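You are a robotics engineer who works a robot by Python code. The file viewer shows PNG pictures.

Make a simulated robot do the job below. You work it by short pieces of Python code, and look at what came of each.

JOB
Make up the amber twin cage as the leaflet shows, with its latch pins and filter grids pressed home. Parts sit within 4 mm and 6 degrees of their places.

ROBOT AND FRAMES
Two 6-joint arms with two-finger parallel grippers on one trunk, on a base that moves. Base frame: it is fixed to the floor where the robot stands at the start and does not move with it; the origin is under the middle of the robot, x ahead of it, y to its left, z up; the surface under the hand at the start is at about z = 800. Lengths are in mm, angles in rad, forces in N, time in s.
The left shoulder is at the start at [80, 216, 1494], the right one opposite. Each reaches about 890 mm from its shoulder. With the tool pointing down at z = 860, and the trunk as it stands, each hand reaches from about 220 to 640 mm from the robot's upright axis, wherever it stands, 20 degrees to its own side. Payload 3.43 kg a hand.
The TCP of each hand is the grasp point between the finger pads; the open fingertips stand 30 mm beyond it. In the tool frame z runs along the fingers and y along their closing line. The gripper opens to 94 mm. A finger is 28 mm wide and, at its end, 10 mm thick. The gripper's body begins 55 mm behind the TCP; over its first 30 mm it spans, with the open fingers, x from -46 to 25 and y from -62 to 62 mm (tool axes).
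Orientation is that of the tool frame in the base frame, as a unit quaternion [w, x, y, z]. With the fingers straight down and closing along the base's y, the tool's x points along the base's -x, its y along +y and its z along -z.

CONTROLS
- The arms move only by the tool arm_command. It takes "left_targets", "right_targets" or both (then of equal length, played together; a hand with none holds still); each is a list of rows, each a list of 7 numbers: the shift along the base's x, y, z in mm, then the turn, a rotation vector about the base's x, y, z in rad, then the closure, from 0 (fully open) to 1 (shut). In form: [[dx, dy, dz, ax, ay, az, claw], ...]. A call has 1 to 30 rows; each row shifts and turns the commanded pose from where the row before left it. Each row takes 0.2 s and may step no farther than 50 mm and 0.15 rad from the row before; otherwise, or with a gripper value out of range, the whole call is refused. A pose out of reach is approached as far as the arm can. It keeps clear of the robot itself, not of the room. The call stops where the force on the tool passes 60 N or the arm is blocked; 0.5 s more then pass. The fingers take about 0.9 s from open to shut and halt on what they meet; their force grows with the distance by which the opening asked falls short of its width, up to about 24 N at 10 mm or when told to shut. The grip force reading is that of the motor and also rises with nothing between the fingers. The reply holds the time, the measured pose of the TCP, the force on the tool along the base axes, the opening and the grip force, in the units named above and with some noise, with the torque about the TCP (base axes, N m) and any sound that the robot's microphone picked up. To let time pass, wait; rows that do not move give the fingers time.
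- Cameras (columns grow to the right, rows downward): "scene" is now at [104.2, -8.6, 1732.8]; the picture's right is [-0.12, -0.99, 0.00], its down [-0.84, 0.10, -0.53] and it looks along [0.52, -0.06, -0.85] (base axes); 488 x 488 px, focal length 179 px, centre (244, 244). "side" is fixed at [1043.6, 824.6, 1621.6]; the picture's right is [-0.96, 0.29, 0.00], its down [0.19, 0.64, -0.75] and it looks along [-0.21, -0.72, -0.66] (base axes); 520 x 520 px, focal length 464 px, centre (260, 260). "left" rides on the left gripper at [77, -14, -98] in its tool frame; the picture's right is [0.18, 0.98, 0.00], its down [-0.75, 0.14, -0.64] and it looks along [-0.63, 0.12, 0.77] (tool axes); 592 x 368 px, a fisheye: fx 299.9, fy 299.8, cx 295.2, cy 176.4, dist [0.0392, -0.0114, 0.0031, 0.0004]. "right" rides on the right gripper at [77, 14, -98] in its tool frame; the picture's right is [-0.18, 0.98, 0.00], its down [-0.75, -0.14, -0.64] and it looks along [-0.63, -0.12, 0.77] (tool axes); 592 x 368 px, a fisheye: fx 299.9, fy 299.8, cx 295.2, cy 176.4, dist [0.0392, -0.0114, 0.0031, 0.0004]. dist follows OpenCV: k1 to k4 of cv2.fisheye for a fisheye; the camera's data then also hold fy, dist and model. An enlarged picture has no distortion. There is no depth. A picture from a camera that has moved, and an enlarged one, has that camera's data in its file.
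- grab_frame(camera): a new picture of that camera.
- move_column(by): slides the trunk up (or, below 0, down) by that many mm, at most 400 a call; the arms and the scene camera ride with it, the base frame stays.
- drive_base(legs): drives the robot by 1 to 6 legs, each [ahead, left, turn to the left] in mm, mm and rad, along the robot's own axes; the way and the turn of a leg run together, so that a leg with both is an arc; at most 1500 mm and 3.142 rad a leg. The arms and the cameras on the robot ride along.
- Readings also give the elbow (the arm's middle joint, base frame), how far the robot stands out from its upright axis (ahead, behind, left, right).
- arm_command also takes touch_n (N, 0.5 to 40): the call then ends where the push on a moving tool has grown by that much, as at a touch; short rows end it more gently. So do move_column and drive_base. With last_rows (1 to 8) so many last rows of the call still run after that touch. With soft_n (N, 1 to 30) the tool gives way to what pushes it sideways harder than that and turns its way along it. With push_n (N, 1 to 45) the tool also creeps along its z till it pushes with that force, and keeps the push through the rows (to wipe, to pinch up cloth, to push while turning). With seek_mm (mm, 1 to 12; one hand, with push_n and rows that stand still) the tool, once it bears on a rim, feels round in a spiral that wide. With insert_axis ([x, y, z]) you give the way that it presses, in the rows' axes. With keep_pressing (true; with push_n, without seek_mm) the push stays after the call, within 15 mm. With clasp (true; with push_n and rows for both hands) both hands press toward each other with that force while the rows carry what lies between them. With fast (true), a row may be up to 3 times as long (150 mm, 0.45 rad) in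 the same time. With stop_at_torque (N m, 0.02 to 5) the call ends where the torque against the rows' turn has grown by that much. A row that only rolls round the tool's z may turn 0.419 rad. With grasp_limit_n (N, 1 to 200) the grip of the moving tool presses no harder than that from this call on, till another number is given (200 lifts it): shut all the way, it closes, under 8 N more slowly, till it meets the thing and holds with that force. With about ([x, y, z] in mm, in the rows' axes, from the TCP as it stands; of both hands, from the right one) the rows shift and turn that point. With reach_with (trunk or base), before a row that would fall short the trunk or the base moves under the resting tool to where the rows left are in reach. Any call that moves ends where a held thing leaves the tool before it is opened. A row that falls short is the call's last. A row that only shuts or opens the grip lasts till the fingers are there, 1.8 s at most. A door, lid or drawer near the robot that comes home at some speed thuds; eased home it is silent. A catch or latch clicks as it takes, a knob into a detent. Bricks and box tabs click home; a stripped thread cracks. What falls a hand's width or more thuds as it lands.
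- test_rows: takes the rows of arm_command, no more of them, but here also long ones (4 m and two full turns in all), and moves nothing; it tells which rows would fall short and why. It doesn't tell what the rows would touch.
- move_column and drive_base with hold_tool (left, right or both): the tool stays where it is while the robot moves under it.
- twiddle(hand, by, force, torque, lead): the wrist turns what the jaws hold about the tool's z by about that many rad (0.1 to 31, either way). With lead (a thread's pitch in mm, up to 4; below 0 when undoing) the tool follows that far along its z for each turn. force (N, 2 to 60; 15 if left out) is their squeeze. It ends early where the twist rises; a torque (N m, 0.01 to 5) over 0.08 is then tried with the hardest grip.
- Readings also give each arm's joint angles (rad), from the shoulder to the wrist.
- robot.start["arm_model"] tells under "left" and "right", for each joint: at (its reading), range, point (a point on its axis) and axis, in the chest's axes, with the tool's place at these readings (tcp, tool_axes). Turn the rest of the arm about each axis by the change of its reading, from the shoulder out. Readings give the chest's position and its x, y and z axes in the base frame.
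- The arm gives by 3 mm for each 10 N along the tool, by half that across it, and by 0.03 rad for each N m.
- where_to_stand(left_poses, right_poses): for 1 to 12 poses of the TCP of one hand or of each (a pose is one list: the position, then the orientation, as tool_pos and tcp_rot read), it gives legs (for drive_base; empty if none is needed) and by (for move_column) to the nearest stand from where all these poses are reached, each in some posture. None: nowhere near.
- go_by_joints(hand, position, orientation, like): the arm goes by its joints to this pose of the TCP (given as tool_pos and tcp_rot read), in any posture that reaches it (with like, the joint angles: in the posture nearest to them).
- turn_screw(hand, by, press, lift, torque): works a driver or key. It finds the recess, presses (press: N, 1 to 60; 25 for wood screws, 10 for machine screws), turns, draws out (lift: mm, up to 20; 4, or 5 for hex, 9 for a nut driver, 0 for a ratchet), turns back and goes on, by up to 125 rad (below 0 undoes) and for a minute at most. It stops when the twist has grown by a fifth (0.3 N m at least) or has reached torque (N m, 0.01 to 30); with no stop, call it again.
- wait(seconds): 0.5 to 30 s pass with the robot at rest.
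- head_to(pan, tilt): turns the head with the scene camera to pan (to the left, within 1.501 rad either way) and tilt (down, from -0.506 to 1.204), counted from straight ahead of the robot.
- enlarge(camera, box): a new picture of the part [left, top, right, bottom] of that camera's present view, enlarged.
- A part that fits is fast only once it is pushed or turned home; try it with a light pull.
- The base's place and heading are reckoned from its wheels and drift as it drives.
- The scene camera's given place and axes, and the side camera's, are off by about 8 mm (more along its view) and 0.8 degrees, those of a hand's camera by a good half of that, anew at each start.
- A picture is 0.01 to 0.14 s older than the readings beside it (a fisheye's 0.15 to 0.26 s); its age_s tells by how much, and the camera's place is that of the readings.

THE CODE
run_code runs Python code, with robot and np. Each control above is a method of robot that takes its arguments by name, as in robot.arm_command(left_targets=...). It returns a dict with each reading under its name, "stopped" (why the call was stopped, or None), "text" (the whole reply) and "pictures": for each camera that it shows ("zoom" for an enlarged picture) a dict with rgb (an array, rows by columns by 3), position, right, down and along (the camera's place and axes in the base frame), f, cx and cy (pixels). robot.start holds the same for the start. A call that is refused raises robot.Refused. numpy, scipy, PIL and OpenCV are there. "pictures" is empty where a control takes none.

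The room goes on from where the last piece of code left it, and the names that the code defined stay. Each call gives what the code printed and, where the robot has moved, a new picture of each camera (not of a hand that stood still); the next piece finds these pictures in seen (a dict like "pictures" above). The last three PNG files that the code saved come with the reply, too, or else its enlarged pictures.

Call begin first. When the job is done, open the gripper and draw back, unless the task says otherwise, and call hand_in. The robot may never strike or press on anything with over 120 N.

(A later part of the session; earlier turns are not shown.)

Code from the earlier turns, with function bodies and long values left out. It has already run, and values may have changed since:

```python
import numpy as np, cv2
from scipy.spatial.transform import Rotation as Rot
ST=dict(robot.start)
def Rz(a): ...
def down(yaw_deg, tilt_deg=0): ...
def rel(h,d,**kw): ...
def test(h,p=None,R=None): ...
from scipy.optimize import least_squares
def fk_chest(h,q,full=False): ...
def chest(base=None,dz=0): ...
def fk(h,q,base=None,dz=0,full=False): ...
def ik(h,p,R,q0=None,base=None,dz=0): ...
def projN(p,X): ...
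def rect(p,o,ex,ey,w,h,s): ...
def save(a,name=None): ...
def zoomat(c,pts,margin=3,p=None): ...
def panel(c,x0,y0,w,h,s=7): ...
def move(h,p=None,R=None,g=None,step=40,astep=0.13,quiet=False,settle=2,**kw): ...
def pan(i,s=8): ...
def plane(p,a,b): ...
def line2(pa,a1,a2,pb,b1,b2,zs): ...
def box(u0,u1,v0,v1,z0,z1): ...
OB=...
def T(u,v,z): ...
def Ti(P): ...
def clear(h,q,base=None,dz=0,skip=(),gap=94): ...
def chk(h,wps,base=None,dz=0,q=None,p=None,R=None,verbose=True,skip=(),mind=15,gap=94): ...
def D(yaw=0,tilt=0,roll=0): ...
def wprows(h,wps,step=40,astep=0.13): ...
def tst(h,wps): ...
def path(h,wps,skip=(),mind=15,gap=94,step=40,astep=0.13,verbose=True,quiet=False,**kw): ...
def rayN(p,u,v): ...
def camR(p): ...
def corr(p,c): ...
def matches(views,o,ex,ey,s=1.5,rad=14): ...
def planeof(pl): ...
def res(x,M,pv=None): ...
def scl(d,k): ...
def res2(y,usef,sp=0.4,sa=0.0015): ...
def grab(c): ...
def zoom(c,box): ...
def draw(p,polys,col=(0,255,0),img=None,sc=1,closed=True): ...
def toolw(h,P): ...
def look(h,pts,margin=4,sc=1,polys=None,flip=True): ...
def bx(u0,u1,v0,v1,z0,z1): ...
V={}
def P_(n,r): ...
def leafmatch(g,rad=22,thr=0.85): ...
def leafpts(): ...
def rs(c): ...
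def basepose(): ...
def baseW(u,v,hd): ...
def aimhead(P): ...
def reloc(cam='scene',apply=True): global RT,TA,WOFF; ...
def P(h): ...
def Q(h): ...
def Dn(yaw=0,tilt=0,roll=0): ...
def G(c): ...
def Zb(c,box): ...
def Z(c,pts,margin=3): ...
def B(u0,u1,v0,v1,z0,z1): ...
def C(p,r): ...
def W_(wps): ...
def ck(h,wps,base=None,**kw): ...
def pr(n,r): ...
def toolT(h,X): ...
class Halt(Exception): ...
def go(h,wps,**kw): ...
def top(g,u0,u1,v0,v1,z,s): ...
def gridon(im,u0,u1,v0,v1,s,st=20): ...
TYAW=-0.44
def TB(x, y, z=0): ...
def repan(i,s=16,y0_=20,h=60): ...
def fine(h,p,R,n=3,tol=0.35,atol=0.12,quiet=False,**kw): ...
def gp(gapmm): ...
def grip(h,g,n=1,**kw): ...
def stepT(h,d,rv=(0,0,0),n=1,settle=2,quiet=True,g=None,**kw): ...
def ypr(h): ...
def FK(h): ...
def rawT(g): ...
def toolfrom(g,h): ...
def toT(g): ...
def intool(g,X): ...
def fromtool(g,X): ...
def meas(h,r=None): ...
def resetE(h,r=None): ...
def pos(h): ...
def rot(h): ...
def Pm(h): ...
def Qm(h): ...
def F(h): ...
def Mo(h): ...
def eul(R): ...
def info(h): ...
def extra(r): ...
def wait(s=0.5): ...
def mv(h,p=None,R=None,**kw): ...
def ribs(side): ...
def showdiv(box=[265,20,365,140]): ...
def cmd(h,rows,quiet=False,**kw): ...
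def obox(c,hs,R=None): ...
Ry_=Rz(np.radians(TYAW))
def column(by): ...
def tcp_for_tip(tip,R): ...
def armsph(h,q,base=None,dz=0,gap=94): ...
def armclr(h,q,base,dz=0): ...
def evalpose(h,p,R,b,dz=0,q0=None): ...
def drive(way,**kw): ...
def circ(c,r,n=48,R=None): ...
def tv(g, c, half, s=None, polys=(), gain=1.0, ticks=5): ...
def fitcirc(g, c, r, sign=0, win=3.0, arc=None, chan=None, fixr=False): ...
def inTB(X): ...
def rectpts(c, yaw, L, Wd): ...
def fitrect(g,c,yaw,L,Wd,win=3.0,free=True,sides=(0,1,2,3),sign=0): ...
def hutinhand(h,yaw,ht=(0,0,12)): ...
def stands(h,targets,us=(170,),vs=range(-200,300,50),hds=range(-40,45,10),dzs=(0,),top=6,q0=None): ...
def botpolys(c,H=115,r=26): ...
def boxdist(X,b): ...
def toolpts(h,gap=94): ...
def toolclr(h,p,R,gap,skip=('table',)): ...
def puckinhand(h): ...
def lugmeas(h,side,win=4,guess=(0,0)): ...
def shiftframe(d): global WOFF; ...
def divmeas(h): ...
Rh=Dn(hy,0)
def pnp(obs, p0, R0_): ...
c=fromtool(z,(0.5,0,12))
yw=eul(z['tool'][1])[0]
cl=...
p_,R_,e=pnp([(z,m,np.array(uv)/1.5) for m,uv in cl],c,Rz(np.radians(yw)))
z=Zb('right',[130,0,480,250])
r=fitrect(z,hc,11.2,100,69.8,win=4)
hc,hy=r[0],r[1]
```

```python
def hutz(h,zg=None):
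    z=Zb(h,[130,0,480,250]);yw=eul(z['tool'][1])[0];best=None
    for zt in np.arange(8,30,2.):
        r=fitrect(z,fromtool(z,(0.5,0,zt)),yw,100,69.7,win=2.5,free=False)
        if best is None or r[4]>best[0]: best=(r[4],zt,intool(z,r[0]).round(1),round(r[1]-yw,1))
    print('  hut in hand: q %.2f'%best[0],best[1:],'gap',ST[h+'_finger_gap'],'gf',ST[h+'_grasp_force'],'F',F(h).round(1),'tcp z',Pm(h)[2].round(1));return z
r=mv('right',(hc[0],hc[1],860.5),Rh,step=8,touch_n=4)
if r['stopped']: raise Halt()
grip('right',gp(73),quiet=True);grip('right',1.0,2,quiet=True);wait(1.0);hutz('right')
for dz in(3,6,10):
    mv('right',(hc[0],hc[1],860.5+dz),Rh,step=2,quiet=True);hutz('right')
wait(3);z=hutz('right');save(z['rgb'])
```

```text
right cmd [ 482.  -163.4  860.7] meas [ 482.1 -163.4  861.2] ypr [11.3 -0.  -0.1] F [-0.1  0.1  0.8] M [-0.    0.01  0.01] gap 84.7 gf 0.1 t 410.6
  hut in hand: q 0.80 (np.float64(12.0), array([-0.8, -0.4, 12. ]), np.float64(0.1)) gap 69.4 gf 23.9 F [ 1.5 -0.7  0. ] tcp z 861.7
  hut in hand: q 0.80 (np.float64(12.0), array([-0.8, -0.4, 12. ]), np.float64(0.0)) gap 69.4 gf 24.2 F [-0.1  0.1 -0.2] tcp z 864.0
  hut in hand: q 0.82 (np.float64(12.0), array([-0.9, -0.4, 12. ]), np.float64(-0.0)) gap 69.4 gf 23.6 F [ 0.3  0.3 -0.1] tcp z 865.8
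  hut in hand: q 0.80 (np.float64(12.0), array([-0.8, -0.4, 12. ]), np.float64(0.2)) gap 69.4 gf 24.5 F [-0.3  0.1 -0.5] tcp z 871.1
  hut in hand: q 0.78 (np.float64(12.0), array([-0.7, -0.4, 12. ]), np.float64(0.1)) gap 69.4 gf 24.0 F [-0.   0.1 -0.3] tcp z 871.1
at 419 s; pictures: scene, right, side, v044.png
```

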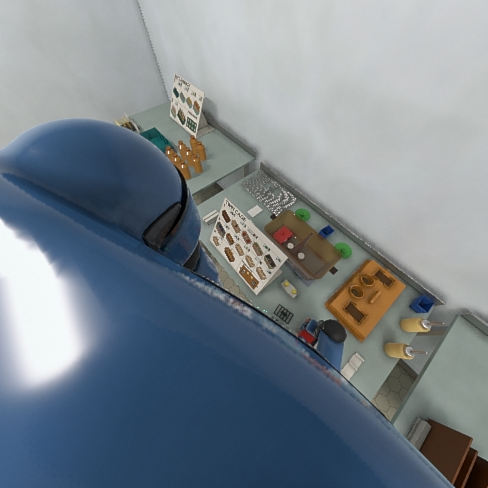

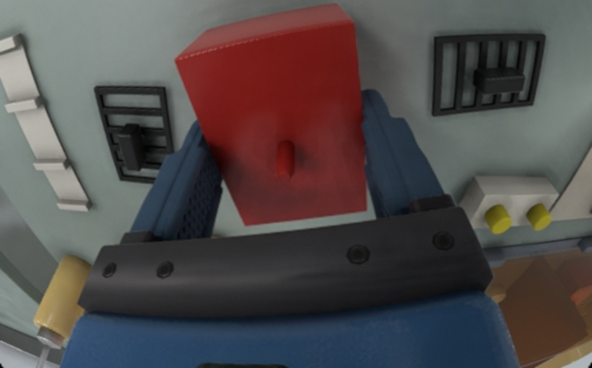

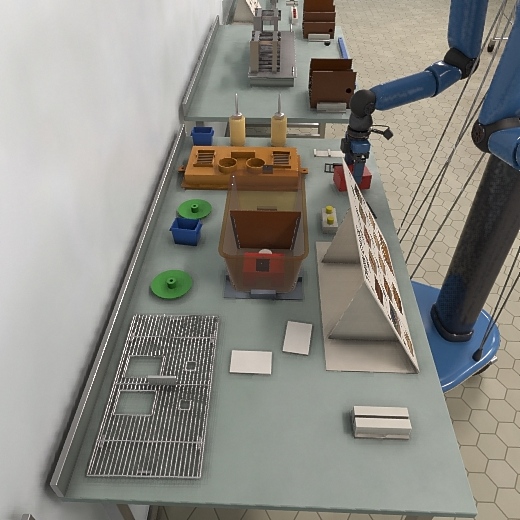

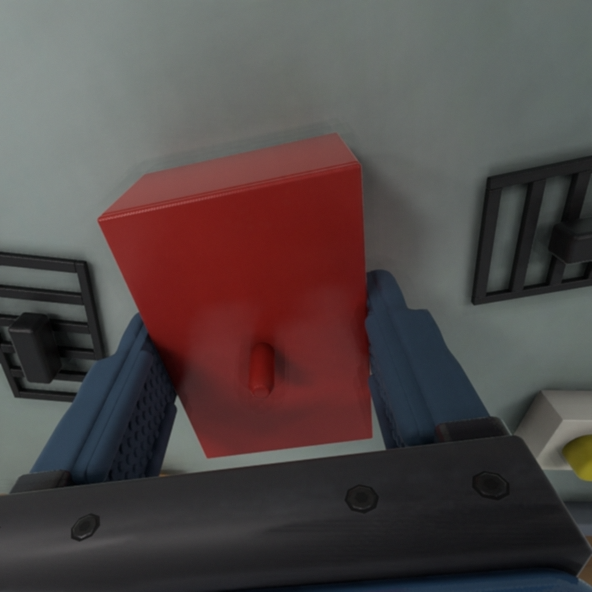

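```python
go('right',[((hc[0],hc[1],900),Rh),((520,-230,930),Dn(-20,0))],gap=70,step=15,astep=0.07,verbose=False);hutz('right')
go('right',[((480,-330,1020),Dn(-40,0))],gap=70,step=15,astep=0.07)
drive([(168,-49,47),(168,-25,47)]);z=reloc();z=hutz('right');info('right')
```

```text
right cmd [ 520.6 -230.3  930.3] meas [ 522.3 -231.2  931.2] ypr [-20.4  -0.4  -0. ] F [ 0.3 -0.2 -0.6] M [0.02 0.02 0.01] gap 69.4 gf 24.1 t 421.8
  hut in hand: q 0.72 (np.float64(10.0), array([ 1.2,  0.3, 10. ]), np.float64(0.0)) gap 69.4 gf 24.1 F [ 0.3 -0.2 -0.6] tcp z 931.2
[ 480. -330. 1020.] err 0.0 mar 0.10 [ 0.45 -0.35  0.    2.26  0.   -1.91  0.35] clr (117, 'table', 'finger')
right cmd [ 479.7 -330.1 1020.2] meas [ 478.8 -330.4 1020.9] ypr [-39.8   0.   -0.2] F [ 0.6  0.  -0.8] M [-0.02 -0.04  0.  ] gap 69.4 gf 24.3 t 424.3
legs [[0.0, 0.0, 0.72], [-1.72, 1.84, 0.0], [17.55, 16.37, 0.0]] clear (67, 'rimF', 'finger', 'right')
stopped: None base [166.8 -21.9  48. ]
reloc n 119 shift [-8.1  7. ] deg 1.26 res 0.06
base [167.5 -22.   46.8]
  hut in hand: q 0.70 (np.float64(12.0), array([-0.9, -0.4, 12. ]), np.float64(0.1)) gap 69.4 gf 24.1 F [ 0.4 -0.1 -0.6] tcp z 1020.5
right cmd [ 586.9  -31.2 1020.5] meas [ 586.9  -31.2 1020.5] ypr [ 1.2  0.  -0.3] F [ 0.4 -0.1 -0.6] M [-0.01  0.01 -0.01] gap 69.4 gf 24.1 t 430.0
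at 430 s; pictures: scene, right, left, side, 785_zoom.png, 795_zoom.png, 796_zoom.png
```

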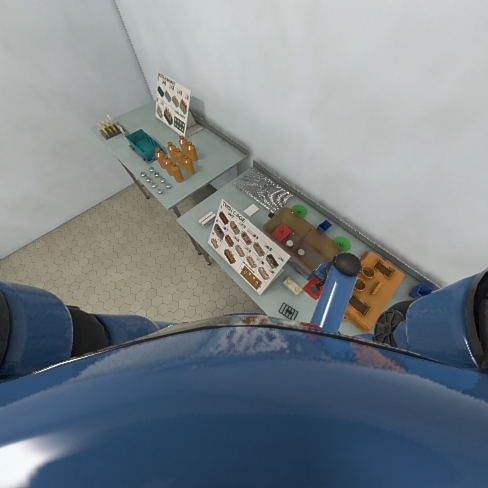

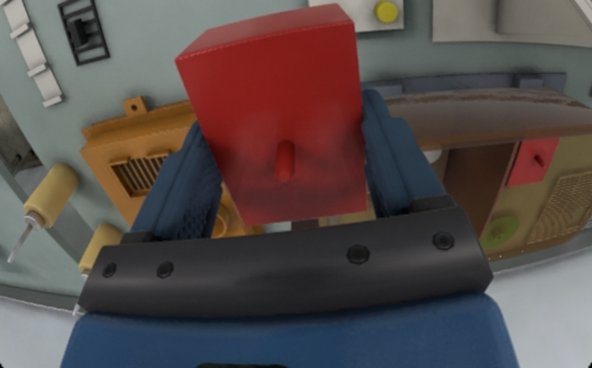

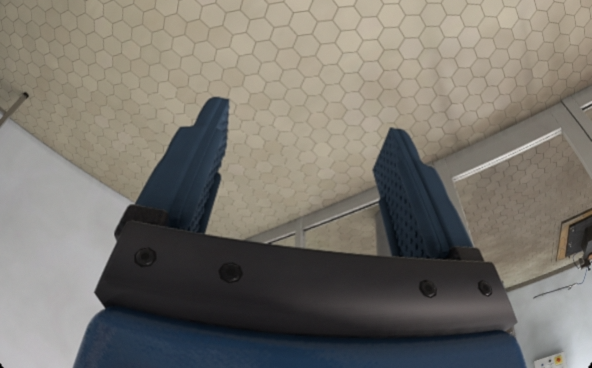

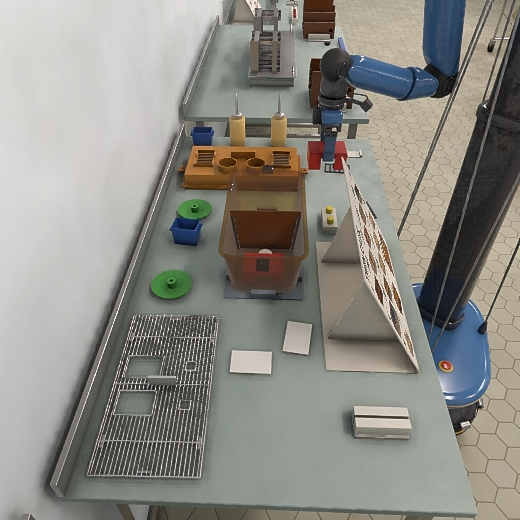

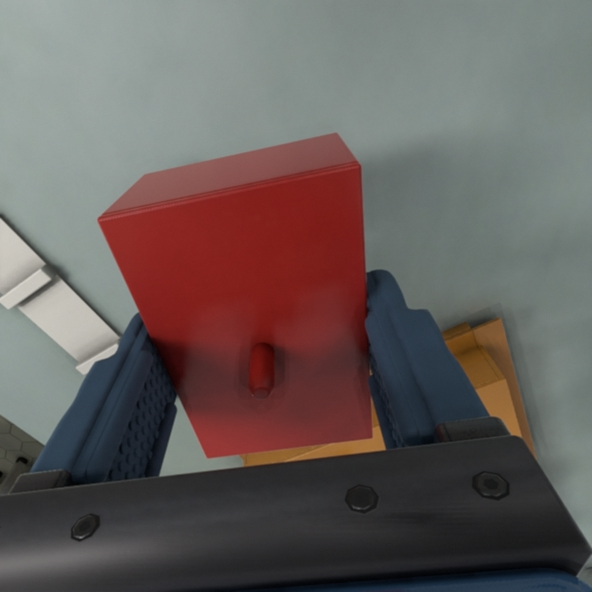

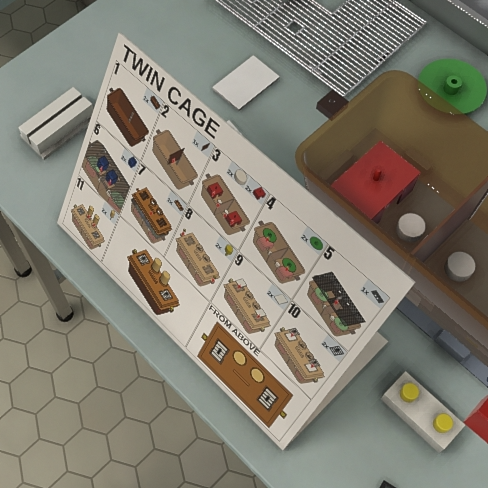

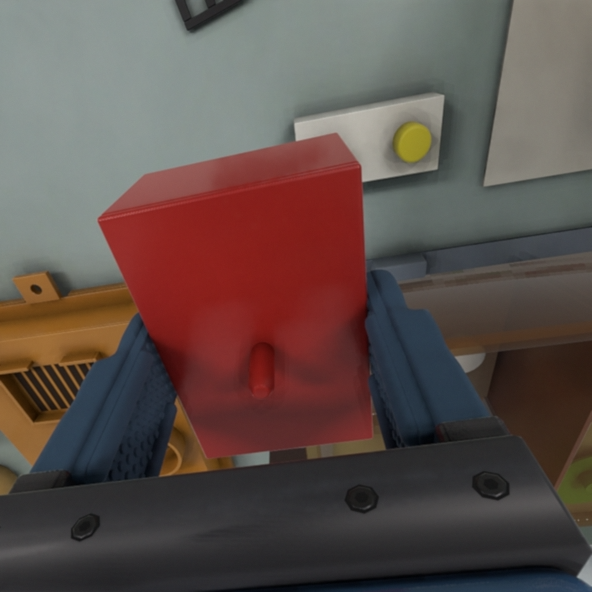

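```python
def nopic(): save(np.zeros((8,8,3),np.uint8))
Rh2=Dn(TYAW,0);ht=np.array([0.2,0,11]);tgt=TB(110,0,0);tgt[2]=808.5+48.5;pl=tgt-Rh2@ht;print(pl)
go('right',[((pl[0],pl[1],1020),Rh2)],gap=70,step=15);wait();d1,z,c=lugmeas('right',1,win=3);ims=[tv(z,TB(203.2,0,0),20,s=8,polys=[circ(c,3.45)],gain=1.6)]
mv('right',(pl[0],pl[1],990),Rh2,step=15,quiet=True);wait();d2,z,c=lugmeas('right',1,win=3);ims+=[tv(z,TB(203.2,0,0),20,s=8,polys=[circ(c,3.45)],gain=1.6)]
mv('right',(pl[0],pl[1],960),Rh2,step=15,quiet=True);wait();d3,z,c=lugmeas('right',1,win=3);ims+=[tv(z,TB(203.2,0,0),20,s=8,polys=[circ(c,3.45)],gain=1.6)]
ck('right',[(pl,Rh2)],gap=78);save(np.hstack(ims))
```

```text
[747.655  45.302 868.   ]
[ 748.   45. 1020.] err 0.0 mar 0.06 [ 0.41  0.15  0.    1.77  0.   -1.91  0.41] clr (51, 'tubF', 'finger')
right cmd [ 747.8   43.7 1019.9] meas [ 747.9   42.2 1019.9] ypr [-0.3 -0.   0.1] F [ 0.2 -0.2 -1.1] M [-0.    0.01 -0.03] gap 69.4 gf 24.0 t 433.1
lug 1 offset [0.17 0.26] r 3.41 q 1.00
lug 1 offset [0.65 0.08] r 3.43 q 1.00
lug 1 offset [-1.34  2.37] r 3.37 q 1.00
[748.  45. 868.] err 0.0 mar 0.37 [ 0.41  0.15  0.    1.28 -0.   -1.43  0.41] clr (5, 'tubR', 'finger')
at 437 s; pictures: scene, right, side, v045.png
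```

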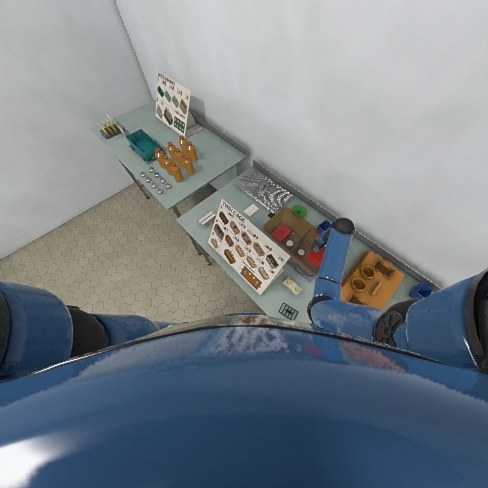

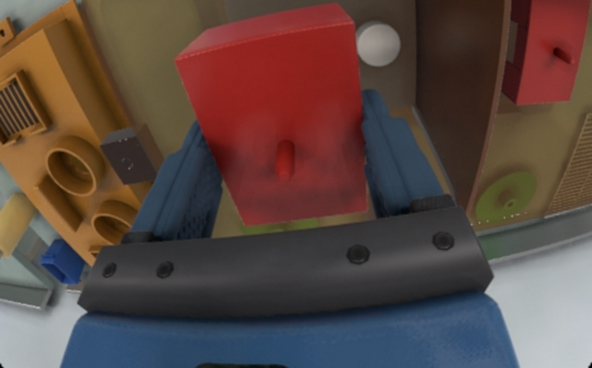

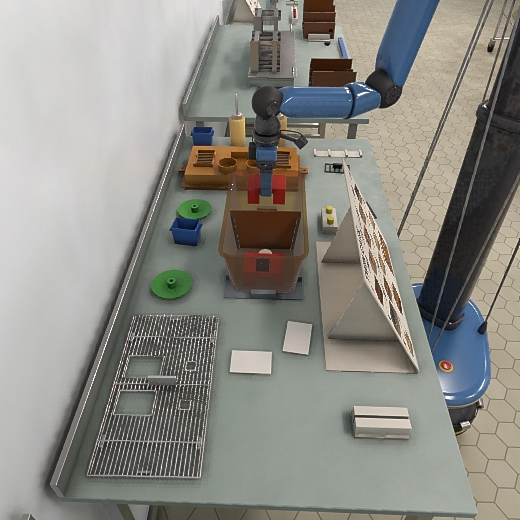

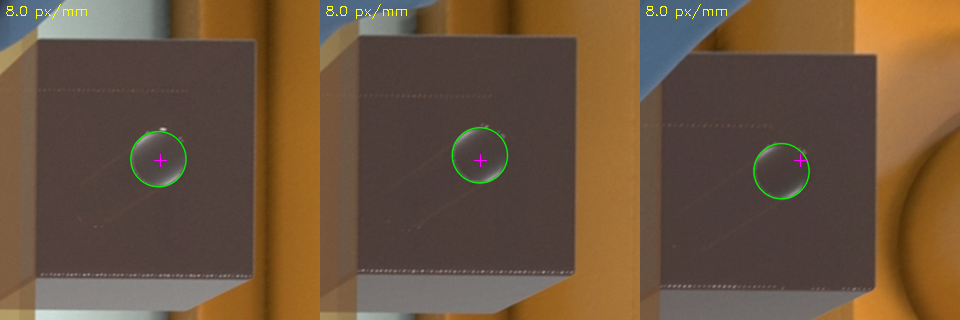

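```python
shiftframe((0,0.4))
mv('right',(pl[0],pl[1],925),Rh2,step=12,quiet=True)
r=mv('right',pl+[0,0,10],Rh2,step=6,touch_n=3)
if r['stopped']: raise Halt()
r=mv('right',pl-[0,0,4],Rh2,step=2,touch_n=2.5)
if P('right')[2]>872: raise Halt()
grip('right',gp(77))
r=mv('right',pl+[0,0,40],Rh2,step=6,touch_n=4,quiet=True);mv('right',pl+[0,0,95],Rh2,step=20,quiet=True);wait()
z=Z('right',C(tgt,70));r=fitrect(z,tgt,TYAW,100,69.8,free=True);print(inTB(r[0]),r[1:]);lugmeas('right',1)
go('right',[(pl+[0,0,135],Rh2),(pl+[0,-10,140],Dn(-90,0))],gap=77,verbose=False);wait()
z=Z('right',C(tgt,70));r=fitrect(z,tgt,TYAW,100,69.8,free=True);print(inTB(r[0]),r[1:]);lugmeas('right',1)
save(draw(z,[rectpts(*r[:4]),circ(r[0],4.3),circ(r[0]+[0,0,22],2.5)],sc=1.0))
OB['hutRin']=obox(TB(110,0,-105),(50,35,25),Ry_);OB['pegR']=obox(TB(110,0,-70),(5,5,12))
```

```text
right cmd [747.9  45.  878. ] meas [748.7  44.3 878.2] ypr [-0.8  0.1 -0. ] F [ 0.4 -0.2 -0.6] M [-0.   -0.02  0.01] gap 69.4 gf 24.4 t 440.4
STOPPED: touch row 8/10
right cmd [747.7  45.2 867.2] meas [749.   44.1 867.1] ypr [-0.3  0.   0. ] F [ 0.8 -0.5  1.3] M [ 0.01 -0.02  0.  ] gap 69.4 gf 24.0 t 442.6
right cmd [747.7  45.2 867.2] meas [746.8  42.4 867.7] ypr [-0.3  0.  -0.1] F [-0.2  0.   0. ] M [ 0.    0.   -0.02] gap 76.4 gf 0.0 t 443.4
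[112.517  -0.095 -81.7  ] (np.float64(-0.3129891196385789), np.float64(98.86571648255021), np.float64(69.72674030816448), 0.9672131147540983)
lug 1 offset [-0.59  0.93] r 3.42 q 1.00
right cmd [ 747.8   35.6 1008.2] meas [ 748.2   36.3 1008.7] ypr [-90.3   0.2   0.2] F [-0.6 -0.3 -0.5] M [ 0.    0.02 -0.02] gap 76.4 gf 0.0 t 450.7
[111.861   0.126 -81.7  ] (np.float64(-0.37162222530950295), np.float64(99.9928531312386), np.float64(69.72753489323472), 0.9180327868852459)
lug 1 offset [0.47 1.04] r 3.43 q 1.00
at 451 s; pictures: scene, right, side, v046.png
```

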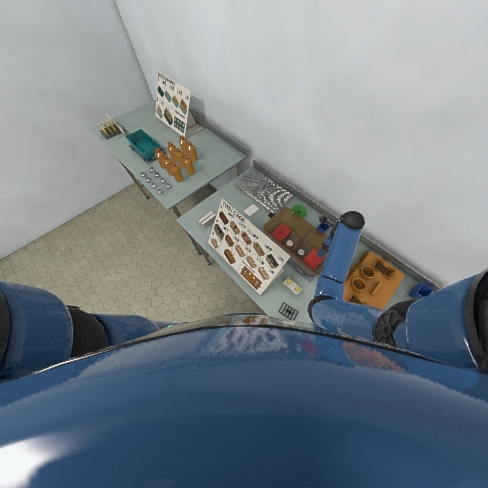

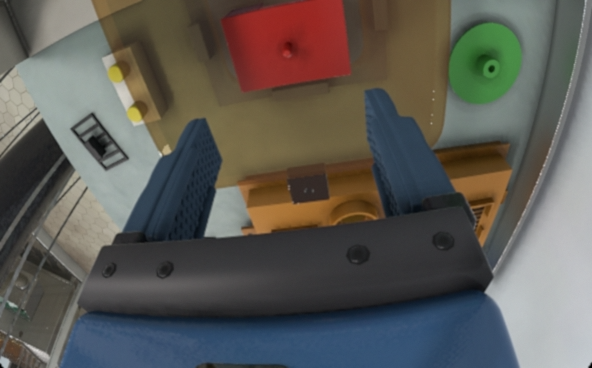

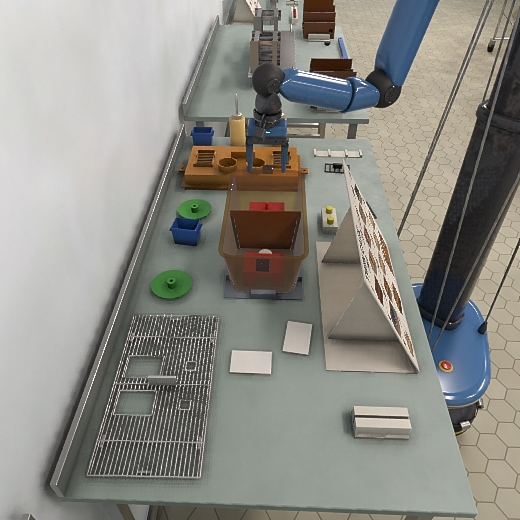

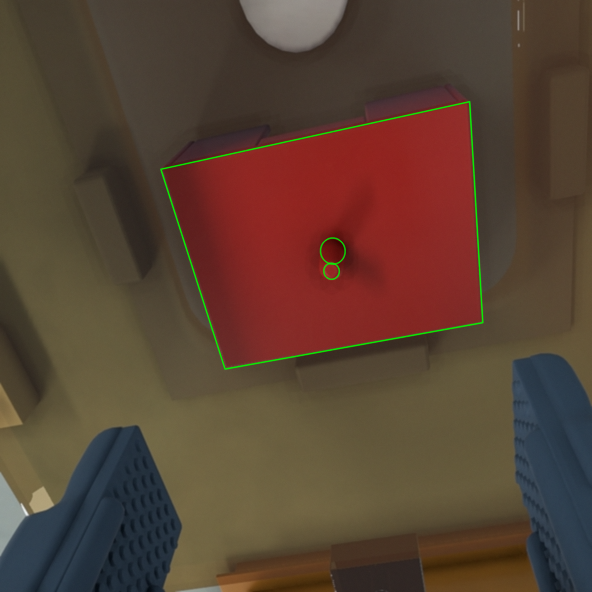

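```python
go('right',[(pl+[0,0,135],Rh2)],gap=77,verbose=False,quiet=True)
mv('right',pl+[0,-1,45],Rh2,step=15,quiet=True)
r=mv('right',pl+[0,-1,1],Rh2,step=6,touch_n=3)
if r['stopped']: raise Halt()
grip('right',gp(72),quiet=True);grip('right',1.0,2);wait(0.7)
def ref():
    z=Zb('right',[130,0,480,250]);c,r_,q_=fitcirc(z,TB(40,0,-112.2),17.6,fixr=True,arc=(20,200));print('puck - tcp',(c-z['tool'][0]).round(1),q_);return c-z['tool'][0]
a=ref()
stepT('right',(0,0,2.5));stepT('right',(0,2.6,0));wait(0.5);b=ref()
print('moved',(a-b).round(1));hutz('right');nopic()
```

```text
right cmd [747.3  44.4 869.1] meas [746.2  44.6 869.3] ypr [-0.3  0.1  0.1] F [-0.2 -1.2  0.5] M [0.02 0.03 0.02] gap 76.4 gf 0.0 t 458.5
right cmd [747.3  44.4 869.1] meas [747.   44.8 869.4] ypr [-0.5 -0.2 -0.2] F [0.2 0.2 0.9] M [-0.03 -0.02  0.02] gap 69.2 gf 23.4 t 460.7
puck - tcp [  1.3  69.2 -43. ] 0.95
puck - tcp [  0.1  68.3 -45.4] 0.9333333333333333
moved [1.2 1.  2.4]
  hut in hand: q 0.69 (np.float64(14.0), array([-2.2, -0.7, 14. ]), np.float64(0.4)) gap 69.2 gf 23.5 F [ 0.2  0.5 -1.1] tcp z 871.6
at 463 s; pictures: scene, right, side, v047.png
```

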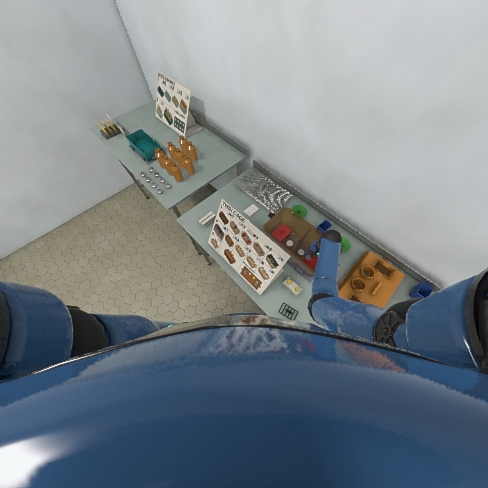

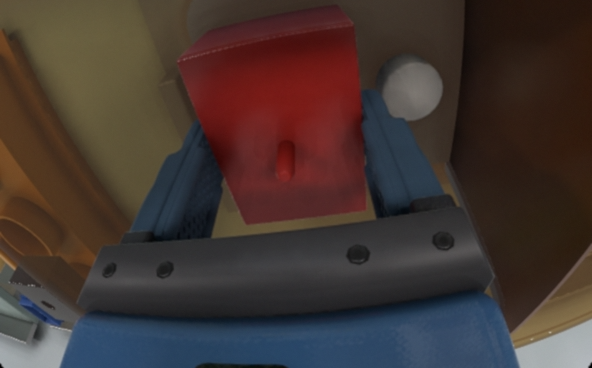

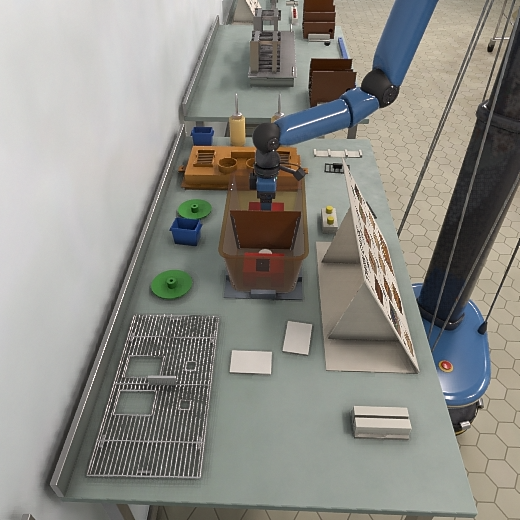

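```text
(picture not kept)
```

```python
r=stepT('right',(0,0,-6),n=4,touch_n=2.5)
grip('right',gp(77))
r=mv('right',P('right')+[0,0,40],Rh2,step=6,touch_n=4,quiet=True);mv('right',pl+[0,0,140],Rh2,step=20,quiet=True)
grip('right',0.0,quiet=True)
def survey(h):
    z=Z(h,[TB(x,y,zz) for x in(-150,150) for y in(-60,60) for zz in(-110,-80)]+[TB(0,-92,-8),TB(0,92,-8)])
    out=[]
    r=fitrect(z,TB(0,0,-8.2),TYAW,179.5,4,win=1.8,free=False);out.append(('div',inTB(r[0])[:2].round(1),round(r[4],2)))
    for s in(-1,1):
        r=fitrect(z,TB(110*s,0,-82),TYAW,100,69.7,free=True,win=4);out.append(('hut',inTB(r[0])[:2].round(1),np.round(r[1:],1)))
        c,r_,q_=fitcirc(z,TB(40*s,0,-112.5),17.6);out.append(('puck',inTB(c)[:2].round(1),round(r_,1),round(q_,1)))
    print(out);return z
go('right',[((745,90,1050),Dn(0,8)),((790,140,1050),Dn(0,0))],verbose=False);wait();z=survey('right')
a_=(640,860,-10,320);save(np.vstack([gridon(top(z,*a_,zz,2.5),*a_,2.5) for zz in(856.7,930.5)]))
```

```text
STOPPED: touch row 3/6
right cmd [747.3  47.1 869. ] meas [748.8  47.9 869. ] ypr [-0.4 -0.2 -0.2] F [0.  0.6 0.5] M [-0.01  0.05  0.01] gap 69.2 gf 23.2 t 464.5
right cmd [747.3  47.1 869. ] meas [747.4  47.5 869.4] ypr [-0.4 -0.1 -0.2] F [ 0.5 -0.7  0.3] M [-0.   -0.03  0.02] gap 76.5 gf 0.1 t 465.3
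right cmd [ 789.8  139.8 1050.3] meas [ 789.1  139.2 1051.3] ypr [-0.2 -0.3  0.1] F [ 0.5  0.1 -0.1] M [-0.   -0.03  0.02] gap 93.6 gf 0.1 t 471.7
[('div', array([0.1, 0.7]), 0.73), ('hut', array([-112.2,   -0.1]), array([ -0.6, 100.2,  69.8,   0.9])), ('puck', array([-40.8,  -1.5]), np.float64(17.7), 0.9), ('hut', array([107.1,   1.1]), array([-0.6, 98.8, 69.6,  0.9])), ('puck', array([38.9, -0.1]), np.float64(17.6), 1.0)]
at 472 s; pictures: scene, right, side, v048.png
```

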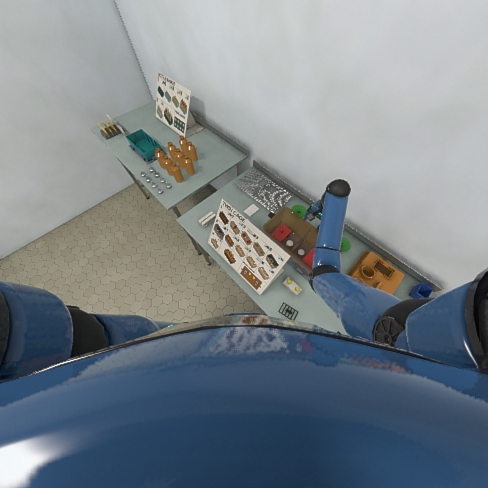

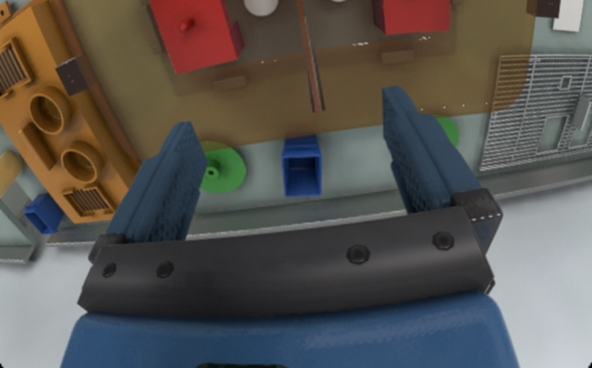

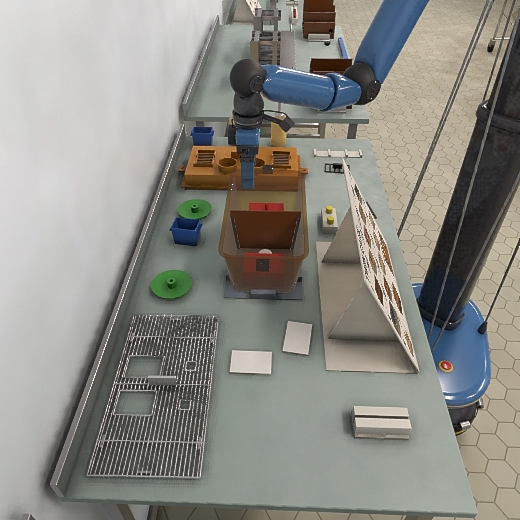

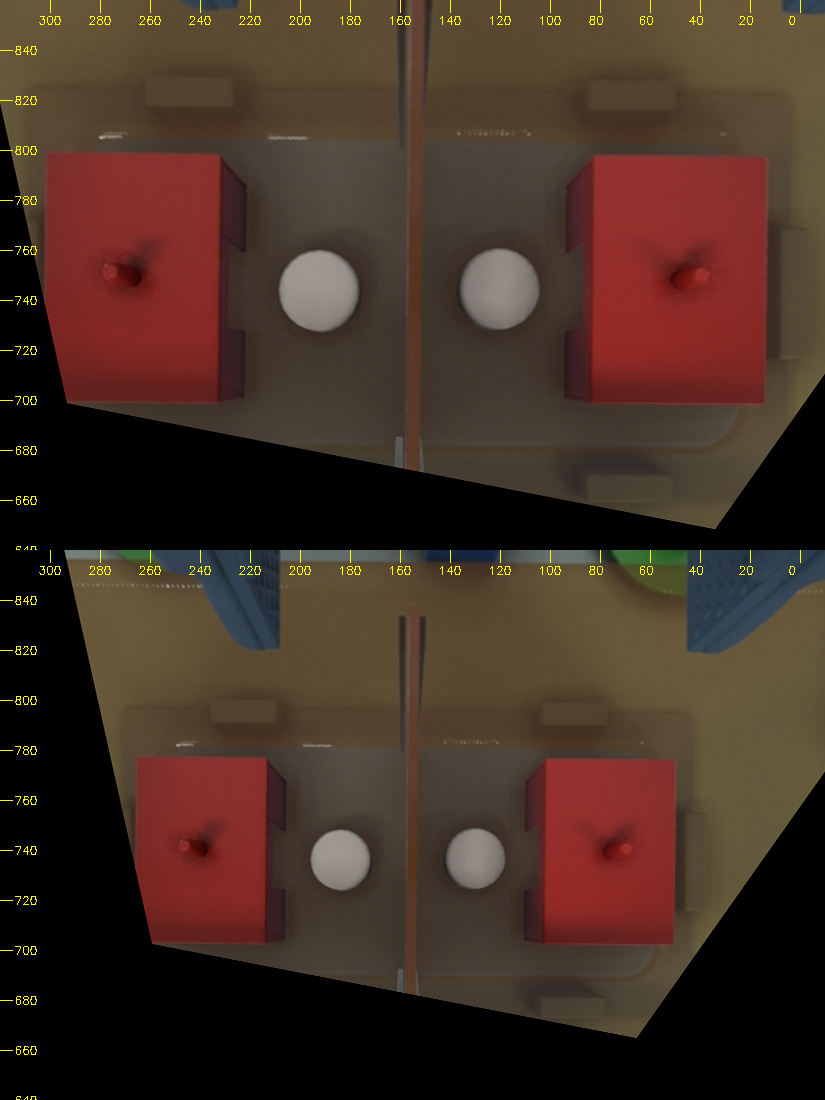

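```python
dR,zr_,cr=lugmeas('right',1);dL,zl_,cl_=lugmeas('right',-1);print('centre offset (u,v)',((dR+dL)/2)[:2], 'span',np.linalg.norm(cr-cl_))
z=Z('right',[TB(x,y,zz) for x in(-14,14) for y in(60,95) for zz in(-130,-8)])
save(draw(z,ribs(1),closed=False,img=cv2.convertScaleAbs(z['rgb'],alpha=1.6)))
```

```text
lug 1 offset [-0.8   1.99] r 3.39 q 1.00
lug -1 offset [-0.38 -0.63] r 3.39 q 1.00
centre offset (u,v) [-0.594  0.68 ] span 403.7859431471746
at 472 s; pictures: v049.png
```

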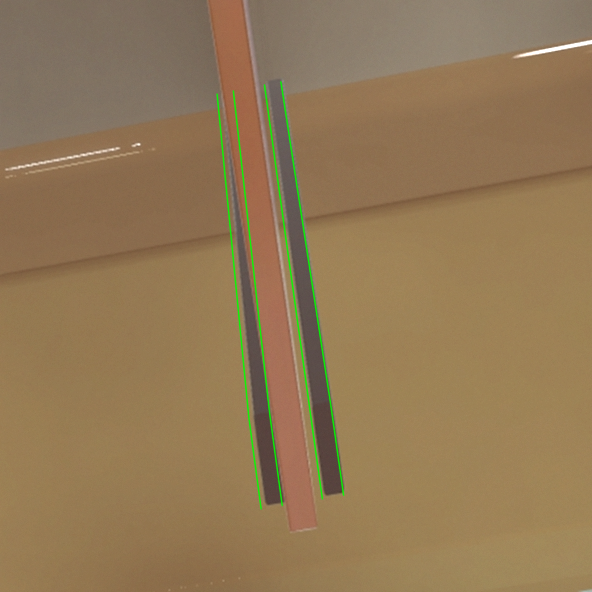

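```python
def nudgehut(h,s,xnow,dx,dy=0):
    hp=TB(xnow,0,0);hp[2]=869
    go(h,[(hp+[0,0,140],Rh2)],verbose=False,quiet=True);grip(h,gp(78),quiet=True)
    if not(ck(h,[(hp,Rh2)],gap=78,mind=2,skip=('hutLin','hutRin','pegL','pegR')) and tst(h,W_([(hp,Rh2)]))): raise Halt()
    mv(h,hp+[0,0,45],Rh2,step=15,quiet=True)
    def ref(show=True):
        z=Zb(h,[100,0,500,250]);c,r_,q_=fitcirc(z,TB(40*s,0,-112.2),17.6,fixr=True,arc=(20,200) if s>0 else(160,340));d=c-z['tool'][0];return d,z,c
    r=mv(h,hp,Rh2,step=6,touch_n=3,quiet=True)
    if r['stopped']: raise Halt()
    wait(0.5);d0,z,c=ref();zt=Pm(h)[2]-856.7
    def hutrel(z,c):
        r=fitrect(z,np.r_[z['tool'][0][:2],856.7],TYAW,100,69.7,win=4,free=False);return r[0]-c,r[4]
    h0,q=hutrel(z,c);print('hut-puck before',h0[:2].round(1),round(q,2))
    grip(h,gp(72),quiet=True);grip(h,1.0,2,quiet=True);wait(0.7);d1,z,c=ref();h1,q=hutrel(z,c);print('gripped',h1[:2].round(1),round(q,2))
    want=d1[:2]+(h1-h0)[:2]-np.array([dy,-dx])
    stepT(h,(0,0,2))
    for i in range(4):
        wait(0.5);d,z,c=ref();e=d[:2]-want;print(' left to go',e.round(1),'dz',round(d1[2]-d[2],1))
        if np.abs(e).max()<0.6: break
        stepT(h,(e[0]*0.9,e[1]*0.9,0))
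    stepT(h,(0,0,-6),n=4,touch_n=2.5,quiet=True);grip(h,gp(77),quiet=True);wait(0.5);d,z,c=ref();h2,q=hutrel(z,c);print('after',h2[:2].round(1),round(q,2),'moved',(h2-h0)[:2].round(1))
    mv(h,P(h)+[0,0,40],Rh2,step=6,touch_n=4,quiet=True);mv(h,hp+[0,0,140],Rh2,step=20,quiet=True)
nudgehut('right',1,108,1.9);nopic()
```

```text
[747.  47. 869.] err 0.0 mar 0.24 [ 0.4   0.15  0.    1.27  0.   -1.43  0.42] clr (7, 'tubR', 'finger')
hut-puck before [  1.9 -66.6] 0.64
gripped [  1.5 -66.6] 0.61
 left to go [ 0.8 -1.5] dz 2.3
 left to go [1.2 0.5] dz 3.6
 left to go [-0.2 -0.8] dz 2.1
 left to go [-0.5  0.5] dz 2.3
STOPPED: touch row 3/6
right cmd [749.6  45.8 869.6] meas [751.7  46.3 869.6] ypr [-0.2  0.  -0.1] F [0.3 0.3 0.3] M [ 0.01  0.03 -0.03] gap 69.5 gf 24.0 t 487.5
after [  2.4 -69. ] 0.71 moved [ 0.5 -2.4]
at 492 s; pictures: scene, right, side, v050.png
```

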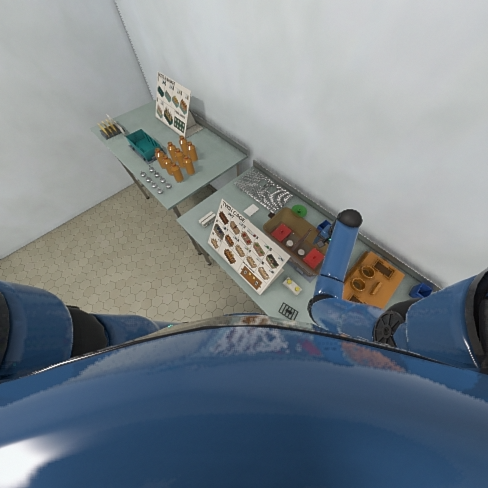

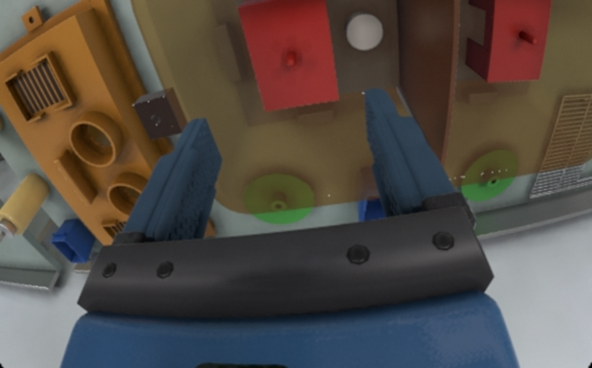

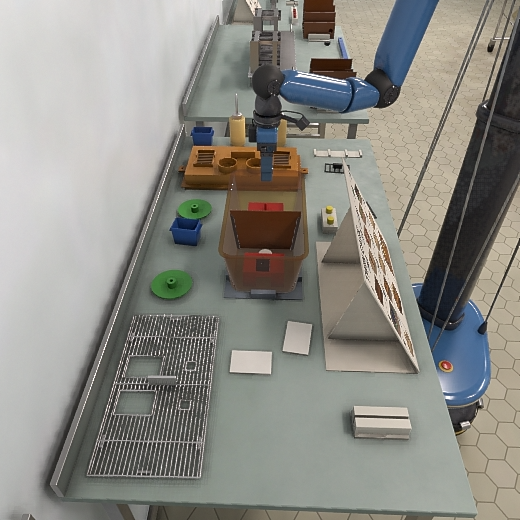

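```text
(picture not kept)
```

```python
hp=TB(-111,0,0);hp[2]=869;q,e,m,c=evalpose('right',hp,Rh2,basepose(),0,np.array(ST['right_joint angles']));print(q,e,m,c)
if e<1 and c>20 and q[3]>0.4: nudgehut('right',-1,-110.5,1.8)
grip('right',0.0,quiet=True)
go('right',[((790,140,1050),Dn(0,0))],verbose=False);wait();z=survey('right')
dR,zr_,cr=lugmeas('right',1);dL,zl_,cl_=lugmeas('right',-1);print('centre offset (u,v)',((dR+dL)/2)[:2], 'span',np.linalg.norm(cr-cl_));nopic()
```

```text
[ 0.02   0.75   0.     0.287  0.    -1.038  0.804] 4.2624671006839394e-13 0.25240937847333866 77.74903062919508
right cmd [ 790.5  139.9 1050.5] meas [ 791.8  139.5 1051.9] ypr [-0.2  0.1 -0.1] F [-0.1  0.1  0.1] M [-0.02 -0.01 -0.01] gap 93.5 gf 0.0 t 494.7
[('div', array([1.5, 0.9]), 0.87), ('hut', array([-110.6,   -0.3]), array([ -0.5, 100.1,  69.8,   0.9])), ('puck', array([-39.2,  -1.6]), np.float64(17.7), 0.9), ('hut', array([110.7,   2.1]), array([-0.6, 99. , 69.8,  1. ])), ('puck', array([40.6, -0.3]), np.float64(17.7), 0.9)]
lug 1 offset [-0.99  0.11] r 3.40 q 0.97
lug -1 offset [-0.33 -2.18] r 3.39 q 1.00
centre offset (u,v) [-0.657 -1.036] span 404.1082363025066
at 495 s; pictures: scene, right, side, v051.png
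```

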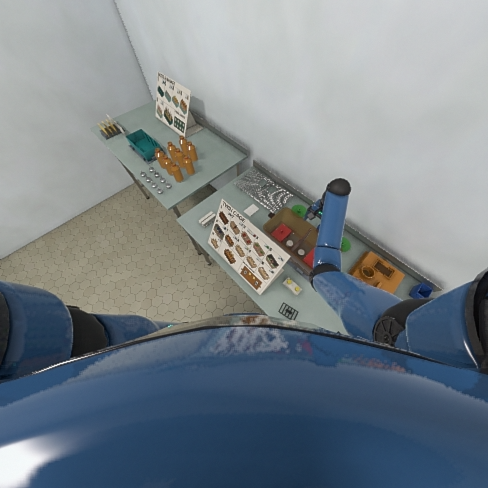

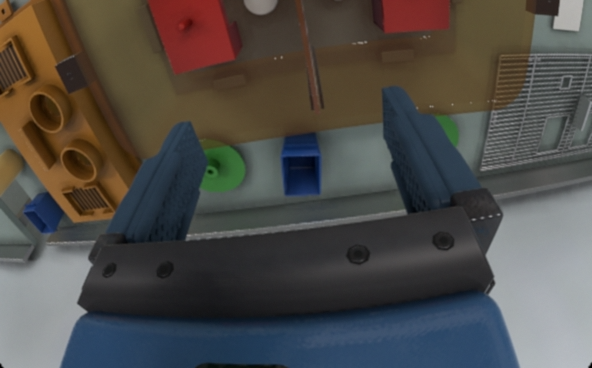

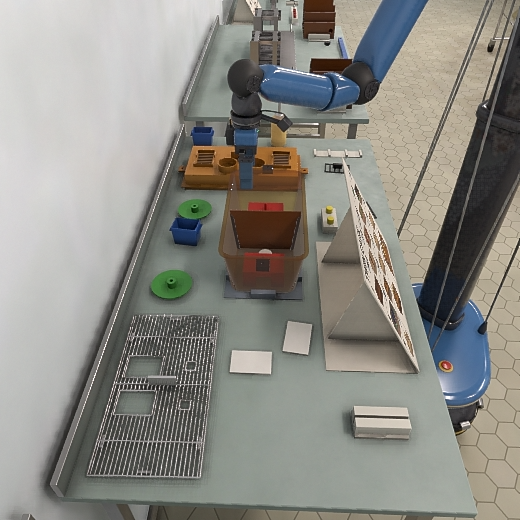

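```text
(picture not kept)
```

```python
go('right',[((760,90,1010),Dn(0,0))],verbose=False,quiet=True)
column(-35)
nudgehut('right',1,110,0.2,-2.2)
nudgehut('right',-1,-111,1.6,0)
grip('right',0.0,quiet=True)
go('right',[((790,140,1030),Dn(0,0))],verbose=False);wait();z=survey('right')
dR,zr_,cr=lugmeas('right',1);dL,zl_,cl_=lugmeas('right',-1);print('centre offset (u,v)',((dR+dL)/2)[:2], 'span',np.linalg.norm(cr-cl_));nopic()
```

```text
stopped None chest z 1472.2 [-804.0, 36.0]
[747.  45. 869.] err 0.0 mar 0.13 [ 0.41  0.13  0.    1.42  0.   -1.55  0.42] clr (5, 'tubR', 'finger')
hut-puck before [  2.9 -69.4] 0.75
gripped [  3.1 -68.9] 0.72
 left to go [-2.7 -1.1] dz 1.4
 left to go [-0.4 -0.1] dz -0.2
STOPPED: touch row 3/6
right cmd [744.7  44.7 870.4] meas [745.7  45.4 870.4] ypr [-0.6  0.2 -0. ] F [-0.4  0.3  0.3] M [-0.05 -0.03  0.04] gap 69.6 gf 23.5 t 509.9
after [  0.5 -69.1] 0.74 moved [-2.5  0.3]
[749. 266. 869.] err 0.0 mar 0.28 [ 0.01  0.59  0.    0.73  0.   -1.31  0.81] clr (4, 'tubL', 'finger')
hut-puck before [ 2.6 69.2] 0.75
gripped [ 2.7 68.9] 0.81
 left to go [-0.4 -1.1] dz 1.5
 left to go [-0.  -0.6] dz 2.9
STOPPED: touch row 4/6
right cmd [748.8 265.2 867.7] meas [749.2 265.9 867.7] ypr [-0.7 -0.2 -0.1] F [ 0.6 -0.5  0.6] M [-0.   -0.02  0.02] gap 69.5 gf 23.6 t 529.4
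after [ 2.7 69.9] 0.48 moved [0.1 0.6]
right cmd [ 790.5  140.  1030.1] meas [ 792.1  139.9 1030.4] ypr [-0.1  0.1  0.1] F [-0.5 -0.3 -0.3] M [ 0.02 -0.03 -0.01] gap 93.7 gf 0.1 t 537.0
[('div', array([2.1, 0.4]), 0.71), ('hut', array([-109.5,    0.1]), array([ -0.7, 100.4,  69.9,   0.9])), ('puck', array([-38.5,  -0.5]), np.float64(17.7), 1.0), ('hut', array([112.1,   1.7]), array([-0.6, 99.3, 70. ,  0.9])), ('puck', array([41.4,  1.1]), np.float64(17.7), 0.9)]
lug 1 offset [ 1.17 -1.57] r 3.45 q 0.94
lug -1 offset [ 0.81 -2.17] r 3.40 q 1.00
centre offset (u,v) [ 0.988 -1.869] span 405.7995385505849
at 537 s; pictures: scene, right, left, side, v052.png
```

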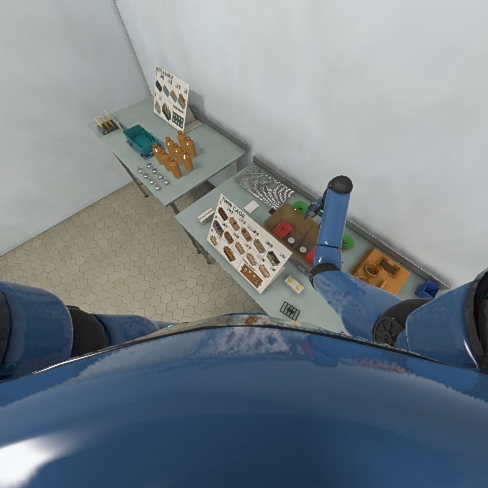

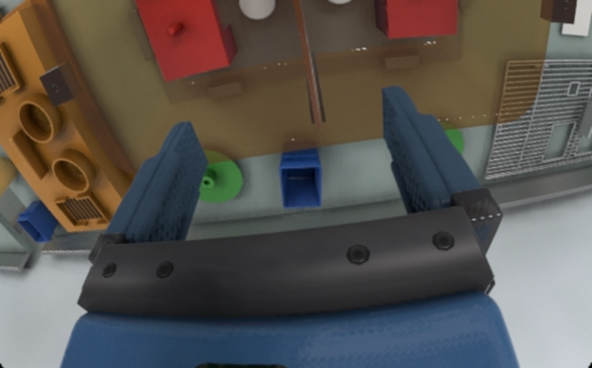

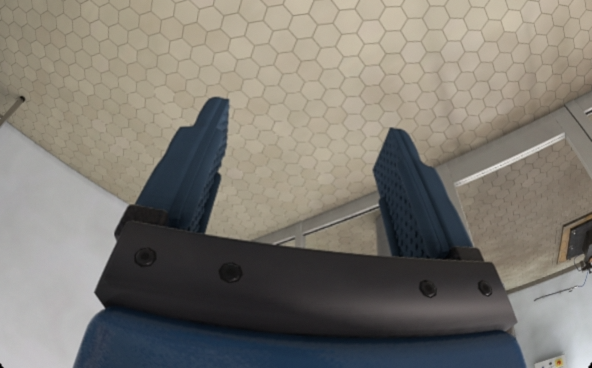

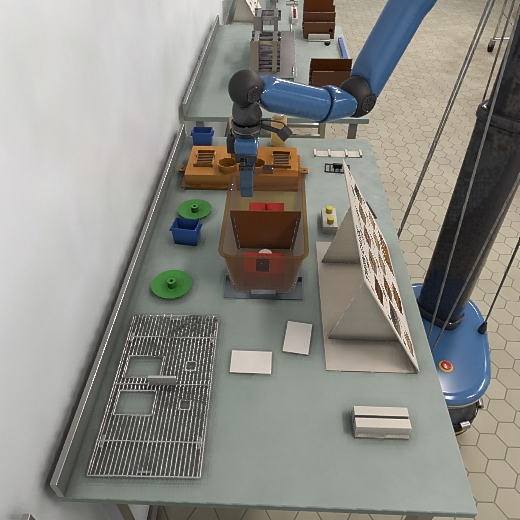

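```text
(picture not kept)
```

```python
V['g0']=Z('right',C((958,-13,815),60))
grip('right',gp(50),quiet=True)
go('right',[((880,40,1030),Dn(40,0)),((955,-13,1040),Dn(80,0))],gap=50)
print(clear('right',ST['right_joint angles'],None,-105,gap=50),clear('left',ST['left_joint angles'],None,-105))
column(-105);info('right');wait()
V['g1']=Z('right',C((958,-13,815),60))
save(np.hstack([V['g0']['rgb'],V['g1']['rgb']]))
```

```text
[ 880.   40. 1030.] err 0.0 mar 0.07 [ 0.52  0.51  0.    1.37  0.   -1.88 -0.4 ] clr (61, 'tubB', 'finger')
[ 955.  -13. 1040.] err 0.0 mar 0.15 [ 0.64  0.71  0.    1.05  0.   -1.76 -1.22] clr (64, 'rimB', 'finger')
right cmd [ 955.   -13.2 1040.1] meas [ 955.   -13.9 1040.6] ypr [79.9 -0.   0.3] F [-0.1  0.5  0. ] M [0.01 0.   0.02] gap 50.1 gf 0.2 t 541.4
(66, 'rimB', 'finger') (290, 'table', 'upper')
stopped None chest z 1366.8 [-699.0, 141.0]
right cmd [955.9 -14.5 936.3] meas [955.9 -14.5 936.3] ypr [79.8 -0.   0.2] F [-0.6  0.5  0.3] M [ 0.01  0.03 -0.03] gap 50.1 gf 0.1 t 543.2
at 544 s; pictures: scene, right, left, side, v053.png
```

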